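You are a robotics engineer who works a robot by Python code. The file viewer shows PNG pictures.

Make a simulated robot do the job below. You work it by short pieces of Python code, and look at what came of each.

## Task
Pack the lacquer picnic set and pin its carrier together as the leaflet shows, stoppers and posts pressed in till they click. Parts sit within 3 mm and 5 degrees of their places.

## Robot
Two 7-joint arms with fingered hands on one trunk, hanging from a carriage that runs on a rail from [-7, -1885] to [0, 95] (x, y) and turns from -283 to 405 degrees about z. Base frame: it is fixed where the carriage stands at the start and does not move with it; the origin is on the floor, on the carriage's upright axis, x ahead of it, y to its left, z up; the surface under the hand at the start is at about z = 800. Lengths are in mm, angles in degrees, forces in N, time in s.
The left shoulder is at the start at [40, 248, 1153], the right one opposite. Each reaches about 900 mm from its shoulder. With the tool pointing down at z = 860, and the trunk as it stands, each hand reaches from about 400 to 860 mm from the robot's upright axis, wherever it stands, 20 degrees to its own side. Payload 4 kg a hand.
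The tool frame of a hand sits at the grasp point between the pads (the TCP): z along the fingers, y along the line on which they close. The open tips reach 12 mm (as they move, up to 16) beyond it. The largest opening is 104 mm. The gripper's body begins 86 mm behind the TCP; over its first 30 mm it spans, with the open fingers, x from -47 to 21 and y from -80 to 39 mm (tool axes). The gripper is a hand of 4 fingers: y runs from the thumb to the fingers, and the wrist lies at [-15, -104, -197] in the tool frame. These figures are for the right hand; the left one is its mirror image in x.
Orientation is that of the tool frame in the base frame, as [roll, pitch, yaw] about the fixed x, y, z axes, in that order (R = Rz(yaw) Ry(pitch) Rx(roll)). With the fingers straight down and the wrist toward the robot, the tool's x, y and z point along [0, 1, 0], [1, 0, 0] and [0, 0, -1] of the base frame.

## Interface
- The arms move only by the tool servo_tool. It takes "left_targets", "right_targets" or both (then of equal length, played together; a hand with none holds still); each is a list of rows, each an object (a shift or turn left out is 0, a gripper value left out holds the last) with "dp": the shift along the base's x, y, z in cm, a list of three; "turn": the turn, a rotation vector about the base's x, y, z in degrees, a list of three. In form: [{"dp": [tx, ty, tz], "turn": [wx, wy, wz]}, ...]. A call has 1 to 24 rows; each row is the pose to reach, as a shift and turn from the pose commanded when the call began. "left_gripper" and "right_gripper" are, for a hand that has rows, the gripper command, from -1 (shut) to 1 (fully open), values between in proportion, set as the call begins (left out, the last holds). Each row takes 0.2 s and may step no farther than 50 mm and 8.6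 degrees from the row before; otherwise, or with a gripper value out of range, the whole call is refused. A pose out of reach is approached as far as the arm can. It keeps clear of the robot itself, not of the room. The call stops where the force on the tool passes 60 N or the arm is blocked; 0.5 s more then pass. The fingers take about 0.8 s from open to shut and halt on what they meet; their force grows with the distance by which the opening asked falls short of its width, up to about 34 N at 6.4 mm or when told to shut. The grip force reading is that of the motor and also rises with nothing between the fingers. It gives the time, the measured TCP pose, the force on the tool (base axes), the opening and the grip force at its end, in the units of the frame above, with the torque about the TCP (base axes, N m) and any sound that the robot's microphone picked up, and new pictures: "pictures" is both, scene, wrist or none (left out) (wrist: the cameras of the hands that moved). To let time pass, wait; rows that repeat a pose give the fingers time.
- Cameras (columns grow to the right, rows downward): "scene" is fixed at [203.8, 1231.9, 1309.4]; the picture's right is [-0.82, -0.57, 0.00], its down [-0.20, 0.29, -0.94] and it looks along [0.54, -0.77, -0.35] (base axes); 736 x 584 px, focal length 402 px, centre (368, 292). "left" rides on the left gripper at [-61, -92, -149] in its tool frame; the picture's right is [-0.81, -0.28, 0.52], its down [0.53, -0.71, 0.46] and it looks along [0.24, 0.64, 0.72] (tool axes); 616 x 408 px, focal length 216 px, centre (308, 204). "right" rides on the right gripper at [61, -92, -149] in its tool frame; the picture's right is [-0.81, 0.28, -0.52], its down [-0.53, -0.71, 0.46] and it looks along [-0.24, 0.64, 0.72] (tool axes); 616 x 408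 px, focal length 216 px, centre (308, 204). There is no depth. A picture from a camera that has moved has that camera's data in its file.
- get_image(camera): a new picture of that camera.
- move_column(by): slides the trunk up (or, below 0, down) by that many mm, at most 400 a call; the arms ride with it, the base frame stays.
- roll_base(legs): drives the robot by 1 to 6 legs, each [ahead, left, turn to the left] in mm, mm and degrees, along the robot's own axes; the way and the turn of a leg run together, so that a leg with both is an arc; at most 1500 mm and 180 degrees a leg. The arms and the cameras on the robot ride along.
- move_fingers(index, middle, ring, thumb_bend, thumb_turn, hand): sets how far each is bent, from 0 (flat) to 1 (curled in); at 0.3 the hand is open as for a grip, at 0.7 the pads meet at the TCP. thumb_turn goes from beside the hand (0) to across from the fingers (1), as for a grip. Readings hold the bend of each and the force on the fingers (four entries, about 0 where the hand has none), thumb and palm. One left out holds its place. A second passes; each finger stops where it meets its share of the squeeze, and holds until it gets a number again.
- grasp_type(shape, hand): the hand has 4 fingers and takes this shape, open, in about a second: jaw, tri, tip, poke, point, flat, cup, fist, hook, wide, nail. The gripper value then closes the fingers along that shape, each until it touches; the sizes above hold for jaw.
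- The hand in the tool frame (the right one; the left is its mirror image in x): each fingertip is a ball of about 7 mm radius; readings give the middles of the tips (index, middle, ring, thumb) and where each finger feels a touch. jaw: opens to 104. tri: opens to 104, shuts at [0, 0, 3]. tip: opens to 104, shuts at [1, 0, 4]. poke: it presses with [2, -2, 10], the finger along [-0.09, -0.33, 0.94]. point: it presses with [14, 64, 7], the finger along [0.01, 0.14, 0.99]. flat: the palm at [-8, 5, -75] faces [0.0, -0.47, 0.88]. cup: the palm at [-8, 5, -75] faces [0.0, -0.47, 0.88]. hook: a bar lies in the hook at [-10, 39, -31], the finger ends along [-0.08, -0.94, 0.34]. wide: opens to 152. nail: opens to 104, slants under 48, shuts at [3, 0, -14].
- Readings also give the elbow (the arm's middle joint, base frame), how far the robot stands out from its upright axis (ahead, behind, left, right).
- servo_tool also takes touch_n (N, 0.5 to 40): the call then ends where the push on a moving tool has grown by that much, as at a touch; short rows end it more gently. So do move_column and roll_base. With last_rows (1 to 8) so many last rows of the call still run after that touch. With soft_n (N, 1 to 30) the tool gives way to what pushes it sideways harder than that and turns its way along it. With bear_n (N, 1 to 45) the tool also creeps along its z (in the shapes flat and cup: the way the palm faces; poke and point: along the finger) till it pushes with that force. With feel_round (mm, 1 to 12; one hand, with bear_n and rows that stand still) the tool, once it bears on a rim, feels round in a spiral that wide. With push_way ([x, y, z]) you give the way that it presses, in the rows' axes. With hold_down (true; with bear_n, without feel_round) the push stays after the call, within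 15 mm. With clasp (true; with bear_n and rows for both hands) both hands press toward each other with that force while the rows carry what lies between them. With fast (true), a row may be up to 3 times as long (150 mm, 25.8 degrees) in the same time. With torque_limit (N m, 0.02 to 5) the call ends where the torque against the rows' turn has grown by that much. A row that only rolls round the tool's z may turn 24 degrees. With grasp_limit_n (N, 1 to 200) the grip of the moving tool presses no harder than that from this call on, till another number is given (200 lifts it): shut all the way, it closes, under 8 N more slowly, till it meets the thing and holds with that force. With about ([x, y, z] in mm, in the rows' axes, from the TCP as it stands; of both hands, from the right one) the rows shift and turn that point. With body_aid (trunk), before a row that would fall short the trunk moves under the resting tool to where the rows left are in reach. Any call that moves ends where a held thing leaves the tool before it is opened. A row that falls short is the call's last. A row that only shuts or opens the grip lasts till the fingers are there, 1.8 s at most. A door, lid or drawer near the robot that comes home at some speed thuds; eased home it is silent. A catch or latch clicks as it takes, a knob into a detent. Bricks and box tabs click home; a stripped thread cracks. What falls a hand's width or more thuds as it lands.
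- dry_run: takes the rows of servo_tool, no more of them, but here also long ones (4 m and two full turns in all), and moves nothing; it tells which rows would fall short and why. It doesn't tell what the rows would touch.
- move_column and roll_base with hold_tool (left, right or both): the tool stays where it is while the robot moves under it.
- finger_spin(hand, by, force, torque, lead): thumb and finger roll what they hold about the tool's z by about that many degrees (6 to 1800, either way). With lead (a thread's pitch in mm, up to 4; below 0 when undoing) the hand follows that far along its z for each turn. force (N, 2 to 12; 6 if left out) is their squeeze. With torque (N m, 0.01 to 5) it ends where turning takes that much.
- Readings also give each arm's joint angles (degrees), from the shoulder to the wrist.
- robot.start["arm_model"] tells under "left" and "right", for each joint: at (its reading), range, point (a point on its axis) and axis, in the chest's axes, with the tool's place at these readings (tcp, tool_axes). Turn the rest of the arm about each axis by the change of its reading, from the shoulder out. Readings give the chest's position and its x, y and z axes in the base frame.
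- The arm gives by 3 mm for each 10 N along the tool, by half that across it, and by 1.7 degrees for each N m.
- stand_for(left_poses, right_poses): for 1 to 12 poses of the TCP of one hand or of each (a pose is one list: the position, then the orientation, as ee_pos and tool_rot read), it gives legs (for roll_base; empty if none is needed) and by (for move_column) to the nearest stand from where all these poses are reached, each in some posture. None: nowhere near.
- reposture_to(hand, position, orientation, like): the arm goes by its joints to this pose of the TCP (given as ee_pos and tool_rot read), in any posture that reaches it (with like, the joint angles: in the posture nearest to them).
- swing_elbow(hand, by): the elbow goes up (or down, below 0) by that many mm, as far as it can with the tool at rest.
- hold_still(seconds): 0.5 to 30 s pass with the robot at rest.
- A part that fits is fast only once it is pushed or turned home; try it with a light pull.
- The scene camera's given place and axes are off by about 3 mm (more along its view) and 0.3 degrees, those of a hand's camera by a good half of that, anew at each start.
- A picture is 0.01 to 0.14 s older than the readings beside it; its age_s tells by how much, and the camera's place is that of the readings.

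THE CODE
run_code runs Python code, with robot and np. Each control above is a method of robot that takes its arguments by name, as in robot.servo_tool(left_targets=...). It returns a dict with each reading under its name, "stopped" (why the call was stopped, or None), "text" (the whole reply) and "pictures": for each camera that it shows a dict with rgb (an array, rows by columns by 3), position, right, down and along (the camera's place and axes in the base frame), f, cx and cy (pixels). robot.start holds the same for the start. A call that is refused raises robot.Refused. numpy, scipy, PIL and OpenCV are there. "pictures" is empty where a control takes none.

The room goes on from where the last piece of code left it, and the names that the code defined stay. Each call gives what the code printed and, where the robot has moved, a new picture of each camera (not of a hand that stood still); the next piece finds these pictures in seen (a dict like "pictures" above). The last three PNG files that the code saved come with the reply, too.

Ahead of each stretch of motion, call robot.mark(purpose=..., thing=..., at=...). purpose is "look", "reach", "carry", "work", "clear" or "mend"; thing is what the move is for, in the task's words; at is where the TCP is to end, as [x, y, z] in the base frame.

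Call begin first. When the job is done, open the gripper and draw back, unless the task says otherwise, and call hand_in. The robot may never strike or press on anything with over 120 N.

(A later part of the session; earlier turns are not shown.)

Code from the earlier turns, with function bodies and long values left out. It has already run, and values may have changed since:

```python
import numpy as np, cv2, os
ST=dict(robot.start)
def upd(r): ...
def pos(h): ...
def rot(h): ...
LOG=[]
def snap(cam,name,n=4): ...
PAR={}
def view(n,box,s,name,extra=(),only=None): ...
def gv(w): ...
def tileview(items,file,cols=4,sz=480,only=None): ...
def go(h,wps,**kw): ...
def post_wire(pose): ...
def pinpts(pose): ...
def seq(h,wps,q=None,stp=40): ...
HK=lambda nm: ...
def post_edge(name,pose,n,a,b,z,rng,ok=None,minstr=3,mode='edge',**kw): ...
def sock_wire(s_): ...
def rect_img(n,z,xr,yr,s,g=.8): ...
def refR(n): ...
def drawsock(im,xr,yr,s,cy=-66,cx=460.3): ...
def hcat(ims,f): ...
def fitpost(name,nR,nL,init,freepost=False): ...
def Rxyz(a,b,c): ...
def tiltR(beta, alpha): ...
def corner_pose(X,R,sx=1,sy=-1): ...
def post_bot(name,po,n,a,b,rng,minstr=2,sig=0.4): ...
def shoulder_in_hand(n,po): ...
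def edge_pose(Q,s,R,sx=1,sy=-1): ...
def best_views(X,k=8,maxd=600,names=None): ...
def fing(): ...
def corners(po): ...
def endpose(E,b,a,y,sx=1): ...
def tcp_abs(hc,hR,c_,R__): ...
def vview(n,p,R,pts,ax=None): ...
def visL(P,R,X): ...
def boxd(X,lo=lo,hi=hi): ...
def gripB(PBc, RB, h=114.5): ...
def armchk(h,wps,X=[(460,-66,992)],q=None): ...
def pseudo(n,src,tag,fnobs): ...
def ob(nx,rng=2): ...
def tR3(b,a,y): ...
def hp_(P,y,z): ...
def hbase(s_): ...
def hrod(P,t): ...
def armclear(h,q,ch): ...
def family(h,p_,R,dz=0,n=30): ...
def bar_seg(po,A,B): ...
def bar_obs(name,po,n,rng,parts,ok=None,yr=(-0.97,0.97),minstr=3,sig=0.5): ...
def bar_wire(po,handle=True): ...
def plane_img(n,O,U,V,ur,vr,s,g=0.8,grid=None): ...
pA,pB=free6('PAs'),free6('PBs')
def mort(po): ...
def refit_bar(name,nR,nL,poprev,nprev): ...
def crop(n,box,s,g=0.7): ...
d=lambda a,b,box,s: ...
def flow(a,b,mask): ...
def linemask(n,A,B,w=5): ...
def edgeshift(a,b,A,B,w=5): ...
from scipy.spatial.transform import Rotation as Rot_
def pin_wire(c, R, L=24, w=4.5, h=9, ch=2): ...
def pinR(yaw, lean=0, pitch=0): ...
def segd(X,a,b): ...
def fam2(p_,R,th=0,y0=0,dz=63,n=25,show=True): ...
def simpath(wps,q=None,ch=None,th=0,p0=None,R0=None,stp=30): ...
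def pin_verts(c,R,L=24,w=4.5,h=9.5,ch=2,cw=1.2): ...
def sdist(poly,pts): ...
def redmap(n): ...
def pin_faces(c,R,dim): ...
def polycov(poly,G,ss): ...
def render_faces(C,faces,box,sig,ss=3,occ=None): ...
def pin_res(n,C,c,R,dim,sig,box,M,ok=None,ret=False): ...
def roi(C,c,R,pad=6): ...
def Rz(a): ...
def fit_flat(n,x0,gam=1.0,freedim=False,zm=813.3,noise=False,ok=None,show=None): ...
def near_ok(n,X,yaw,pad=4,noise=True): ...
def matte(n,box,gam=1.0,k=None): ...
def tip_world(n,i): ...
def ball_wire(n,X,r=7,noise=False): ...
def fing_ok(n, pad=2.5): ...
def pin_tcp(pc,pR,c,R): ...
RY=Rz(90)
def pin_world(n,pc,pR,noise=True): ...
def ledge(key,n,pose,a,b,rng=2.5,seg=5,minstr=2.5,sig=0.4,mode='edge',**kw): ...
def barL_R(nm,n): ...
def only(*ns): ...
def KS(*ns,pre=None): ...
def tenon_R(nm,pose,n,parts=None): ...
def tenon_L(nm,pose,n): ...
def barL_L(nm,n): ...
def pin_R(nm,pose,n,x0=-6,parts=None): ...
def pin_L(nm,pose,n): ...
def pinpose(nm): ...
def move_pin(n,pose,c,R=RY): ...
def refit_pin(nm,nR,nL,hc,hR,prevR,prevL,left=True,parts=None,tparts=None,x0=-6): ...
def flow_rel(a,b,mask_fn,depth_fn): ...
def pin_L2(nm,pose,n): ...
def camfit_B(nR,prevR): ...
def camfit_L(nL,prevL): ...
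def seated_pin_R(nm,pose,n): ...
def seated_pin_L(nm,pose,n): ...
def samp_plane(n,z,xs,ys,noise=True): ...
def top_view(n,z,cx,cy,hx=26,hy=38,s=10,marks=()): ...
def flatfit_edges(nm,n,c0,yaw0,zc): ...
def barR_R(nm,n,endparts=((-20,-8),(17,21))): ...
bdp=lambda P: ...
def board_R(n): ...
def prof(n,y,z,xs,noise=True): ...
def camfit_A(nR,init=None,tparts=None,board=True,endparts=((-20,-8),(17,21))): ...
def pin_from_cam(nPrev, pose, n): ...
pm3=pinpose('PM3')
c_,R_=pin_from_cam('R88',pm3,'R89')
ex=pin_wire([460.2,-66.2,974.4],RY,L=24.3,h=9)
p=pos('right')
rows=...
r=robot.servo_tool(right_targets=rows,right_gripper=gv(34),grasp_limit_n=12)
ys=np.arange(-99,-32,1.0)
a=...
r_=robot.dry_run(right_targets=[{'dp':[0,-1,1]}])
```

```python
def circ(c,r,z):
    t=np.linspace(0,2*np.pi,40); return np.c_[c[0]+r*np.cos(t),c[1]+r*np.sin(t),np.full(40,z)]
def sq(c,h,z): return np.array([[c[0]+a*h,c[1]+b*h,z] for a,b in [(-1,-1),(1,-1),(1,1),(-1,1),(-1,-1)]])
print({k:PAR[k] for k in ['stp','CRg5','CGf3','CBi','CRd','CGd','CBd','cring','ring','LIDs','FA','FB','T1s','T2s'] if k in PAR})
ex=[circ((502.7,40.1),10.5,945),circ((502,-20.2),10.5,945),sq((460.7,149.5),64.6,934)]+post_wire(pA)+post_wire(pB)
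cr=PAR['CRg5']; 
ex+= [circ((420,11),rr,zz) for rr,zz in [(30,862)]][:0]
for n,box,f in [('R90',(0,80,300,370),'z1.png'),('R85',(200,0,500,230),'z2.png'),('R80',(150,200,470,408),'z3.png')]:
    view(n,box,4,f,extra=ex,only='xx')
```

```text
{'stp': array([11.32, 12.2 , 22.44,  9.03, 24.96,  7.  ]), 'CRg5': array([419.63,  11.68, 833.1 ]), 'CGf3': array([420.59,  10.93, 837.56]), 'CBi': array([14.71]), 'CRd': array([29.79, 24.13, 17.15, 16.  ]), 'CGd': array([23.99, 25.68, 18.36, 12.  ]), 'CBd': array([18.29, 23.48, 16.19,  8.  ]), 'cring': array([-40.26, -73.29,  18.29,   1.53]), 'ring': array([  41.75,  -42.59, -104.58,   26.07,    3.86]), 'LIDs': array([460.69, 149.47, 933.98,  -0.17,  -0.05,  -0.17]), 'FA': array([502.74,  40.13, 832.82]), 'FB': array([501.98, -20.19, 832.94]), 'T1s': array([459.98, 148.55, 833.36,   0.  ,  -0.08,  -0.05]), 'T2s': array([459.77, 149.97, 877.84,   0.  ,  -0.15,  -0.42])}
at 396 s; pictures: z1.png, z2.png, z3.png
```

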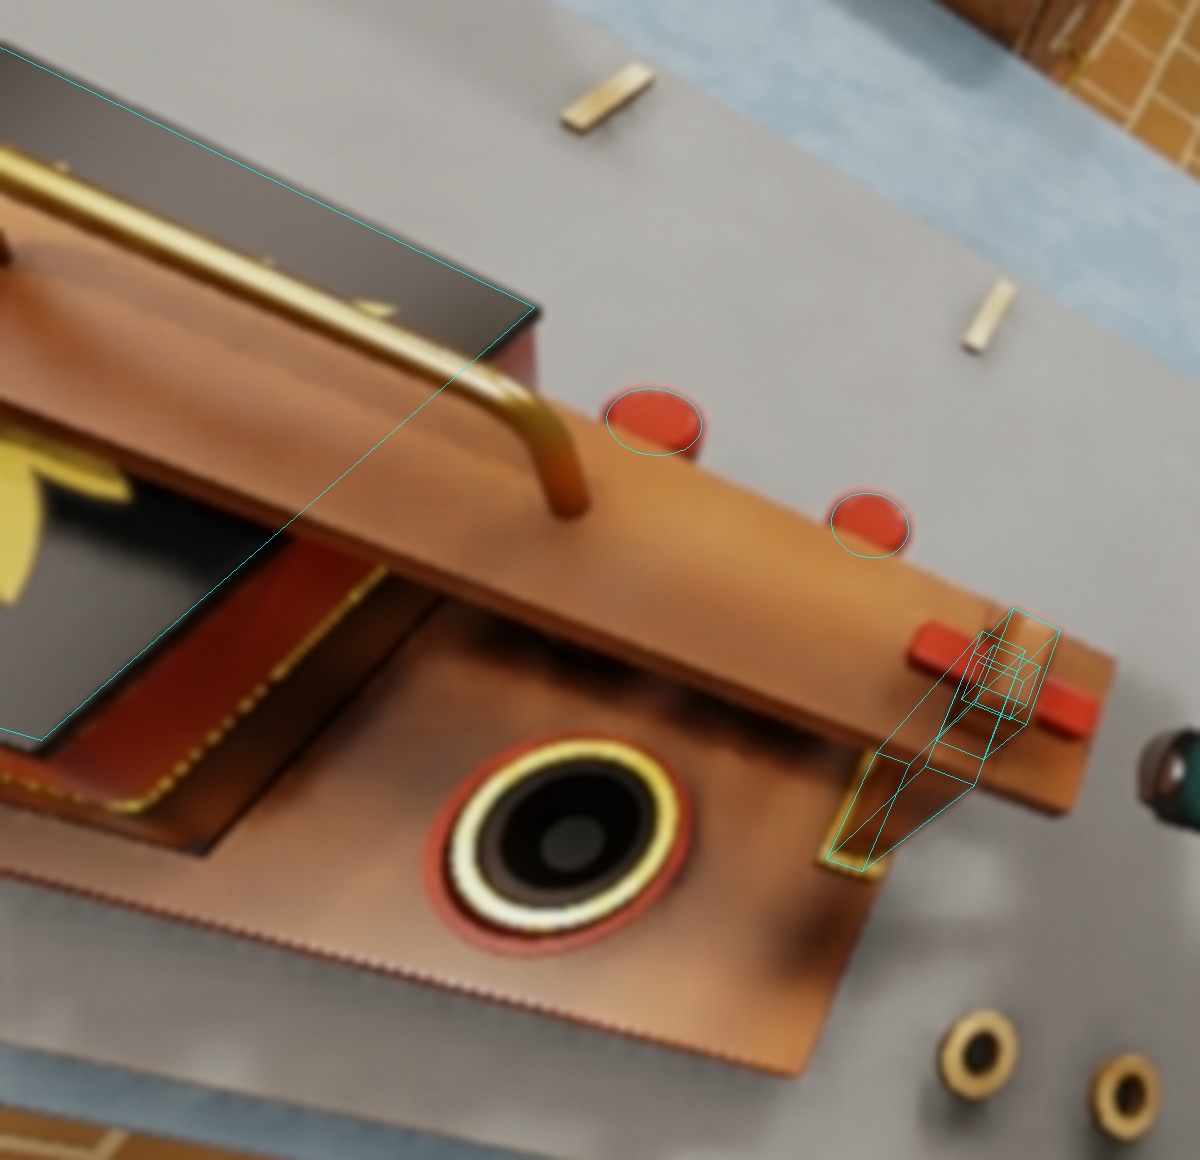

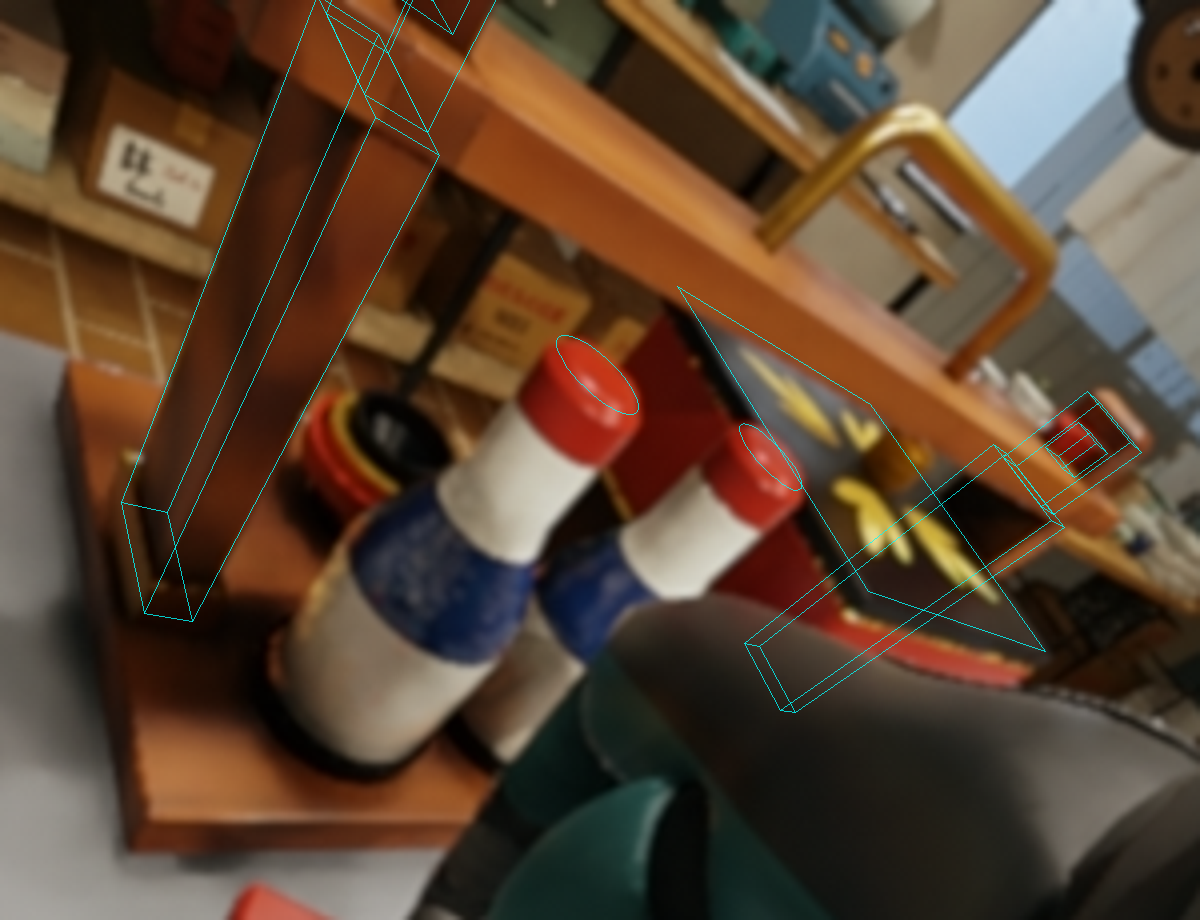

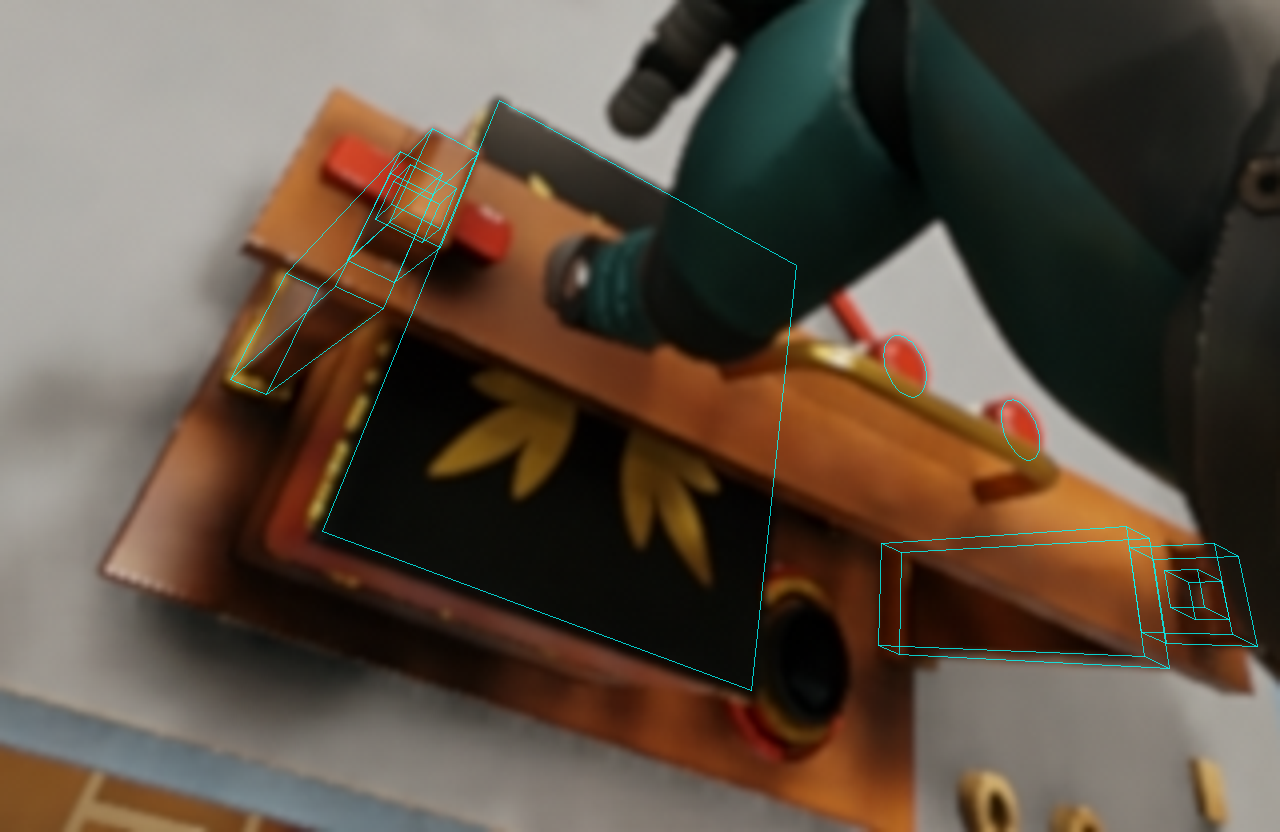

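```python
d_=np.array([40.,-150,55]); fr=[0.08,0.25,0.47,0.70,0.90,1.0]
rowsR=[{'dp':[float(v) for v in d_*f/10]} for f in fr]
rowsL=[{'dp':[0,0,0]} for f in fr]
o=robot.dry_run(right_targets=rowsR); print(o['text'][:120])
if 'every row is in reach' in o['text']:
    robot.mark(purpose="clear",thing="picnic set",at=[float(x) for x in pos('right')+d_])
    r=robot.servo_tool(right_targets=rowsR,left_targets=rowsL,right_gripper=1,left_gripper=1,grasp_limit_n=200); upd(r); LOG.append(r)
    print(r['stopped'],r.get('heard'),pos('right'),pos('left'),ST['right_gripper_width'],ST['left_gripper_width'],ST['clock'])
snap('right','R91'); snap('left','L107'); snap('scene','S63')
hcat([crop('L107',(190,60,360,200),5,g=0.8),crop('S63',(455,250,590,360),6,g=0.8)],'z2.png')
view('R91',(0,100,280,360),4,'z1.png',extra=ex[:3],only='xx')
```

```text
every row is in reach
right fingertips at the last pose, as now bent (base frame): [[523.0, -250.0, 1080.0], [493.0, -25
None None [ 499.6 -247.7 1082.1] [511.9 496.7 988.1] 98.9 96.4 397.2
at 398 s; pictures: scene, right, left, z2.png, z1.png
```

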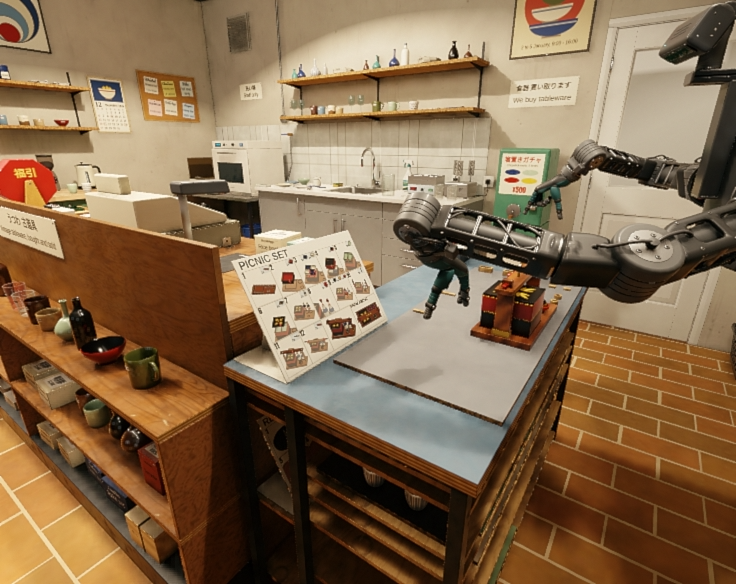

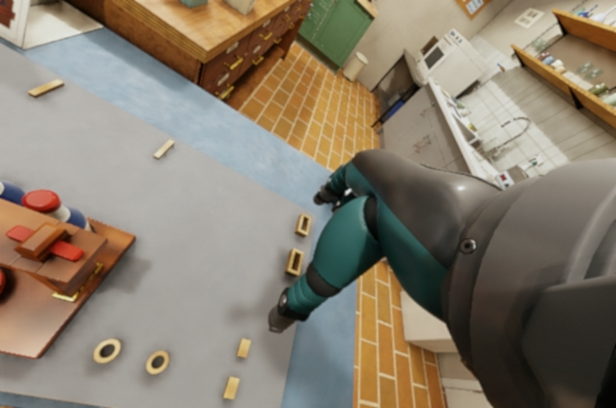

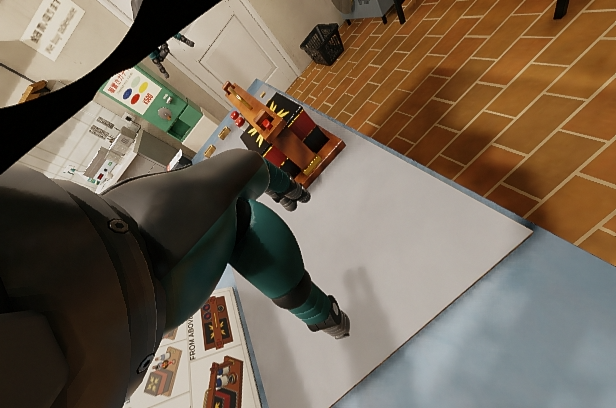

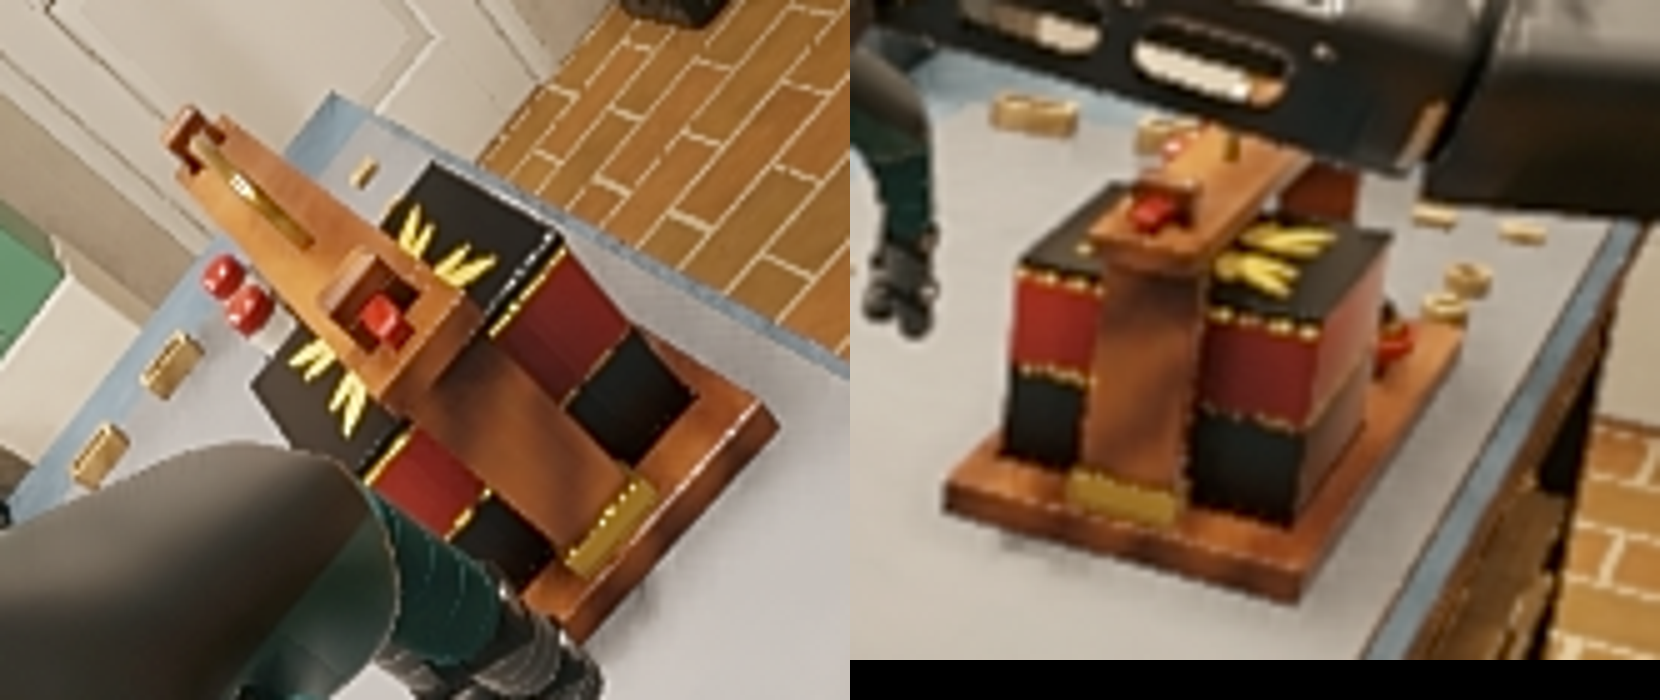

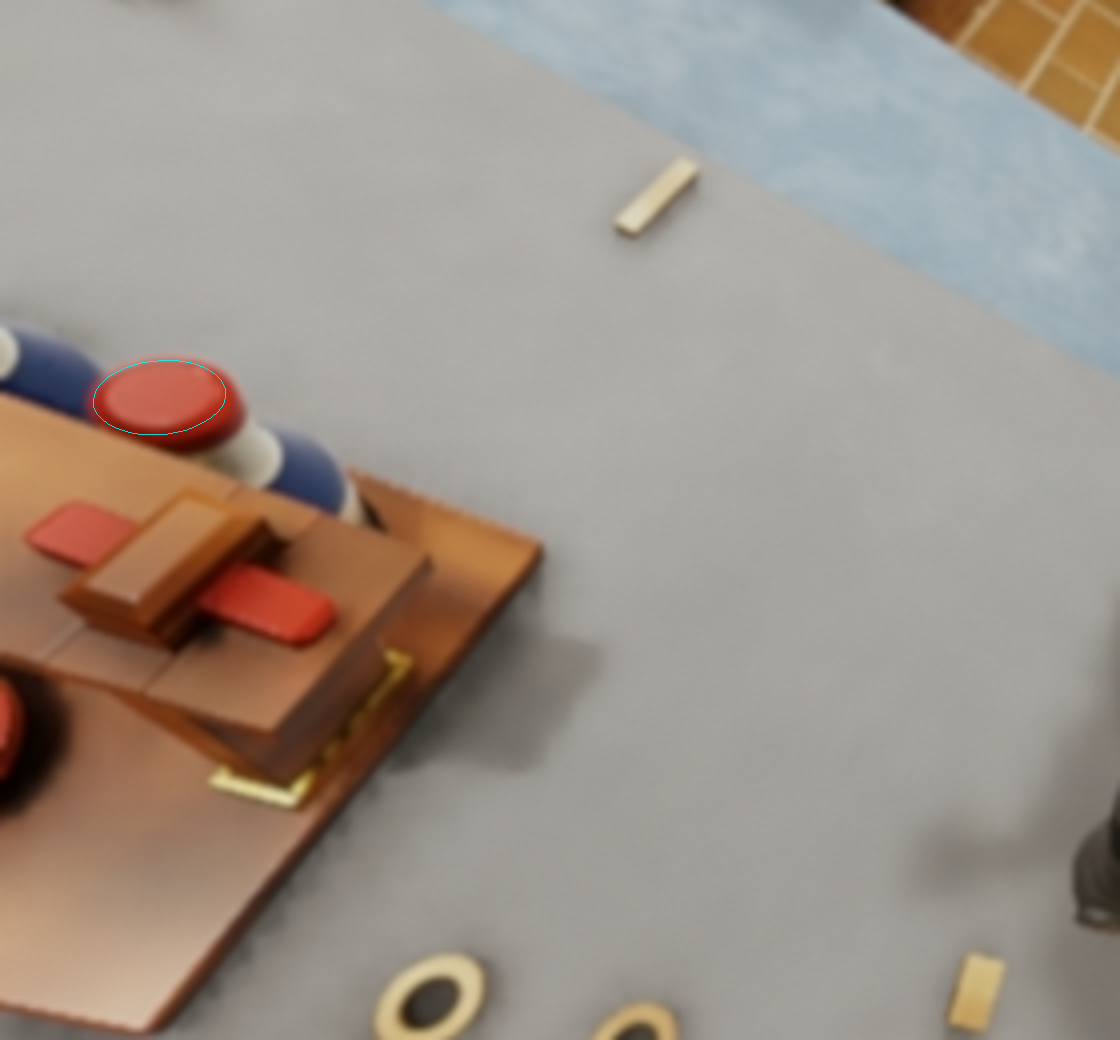

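Request:
hand_in()

```text
Handed in.
```

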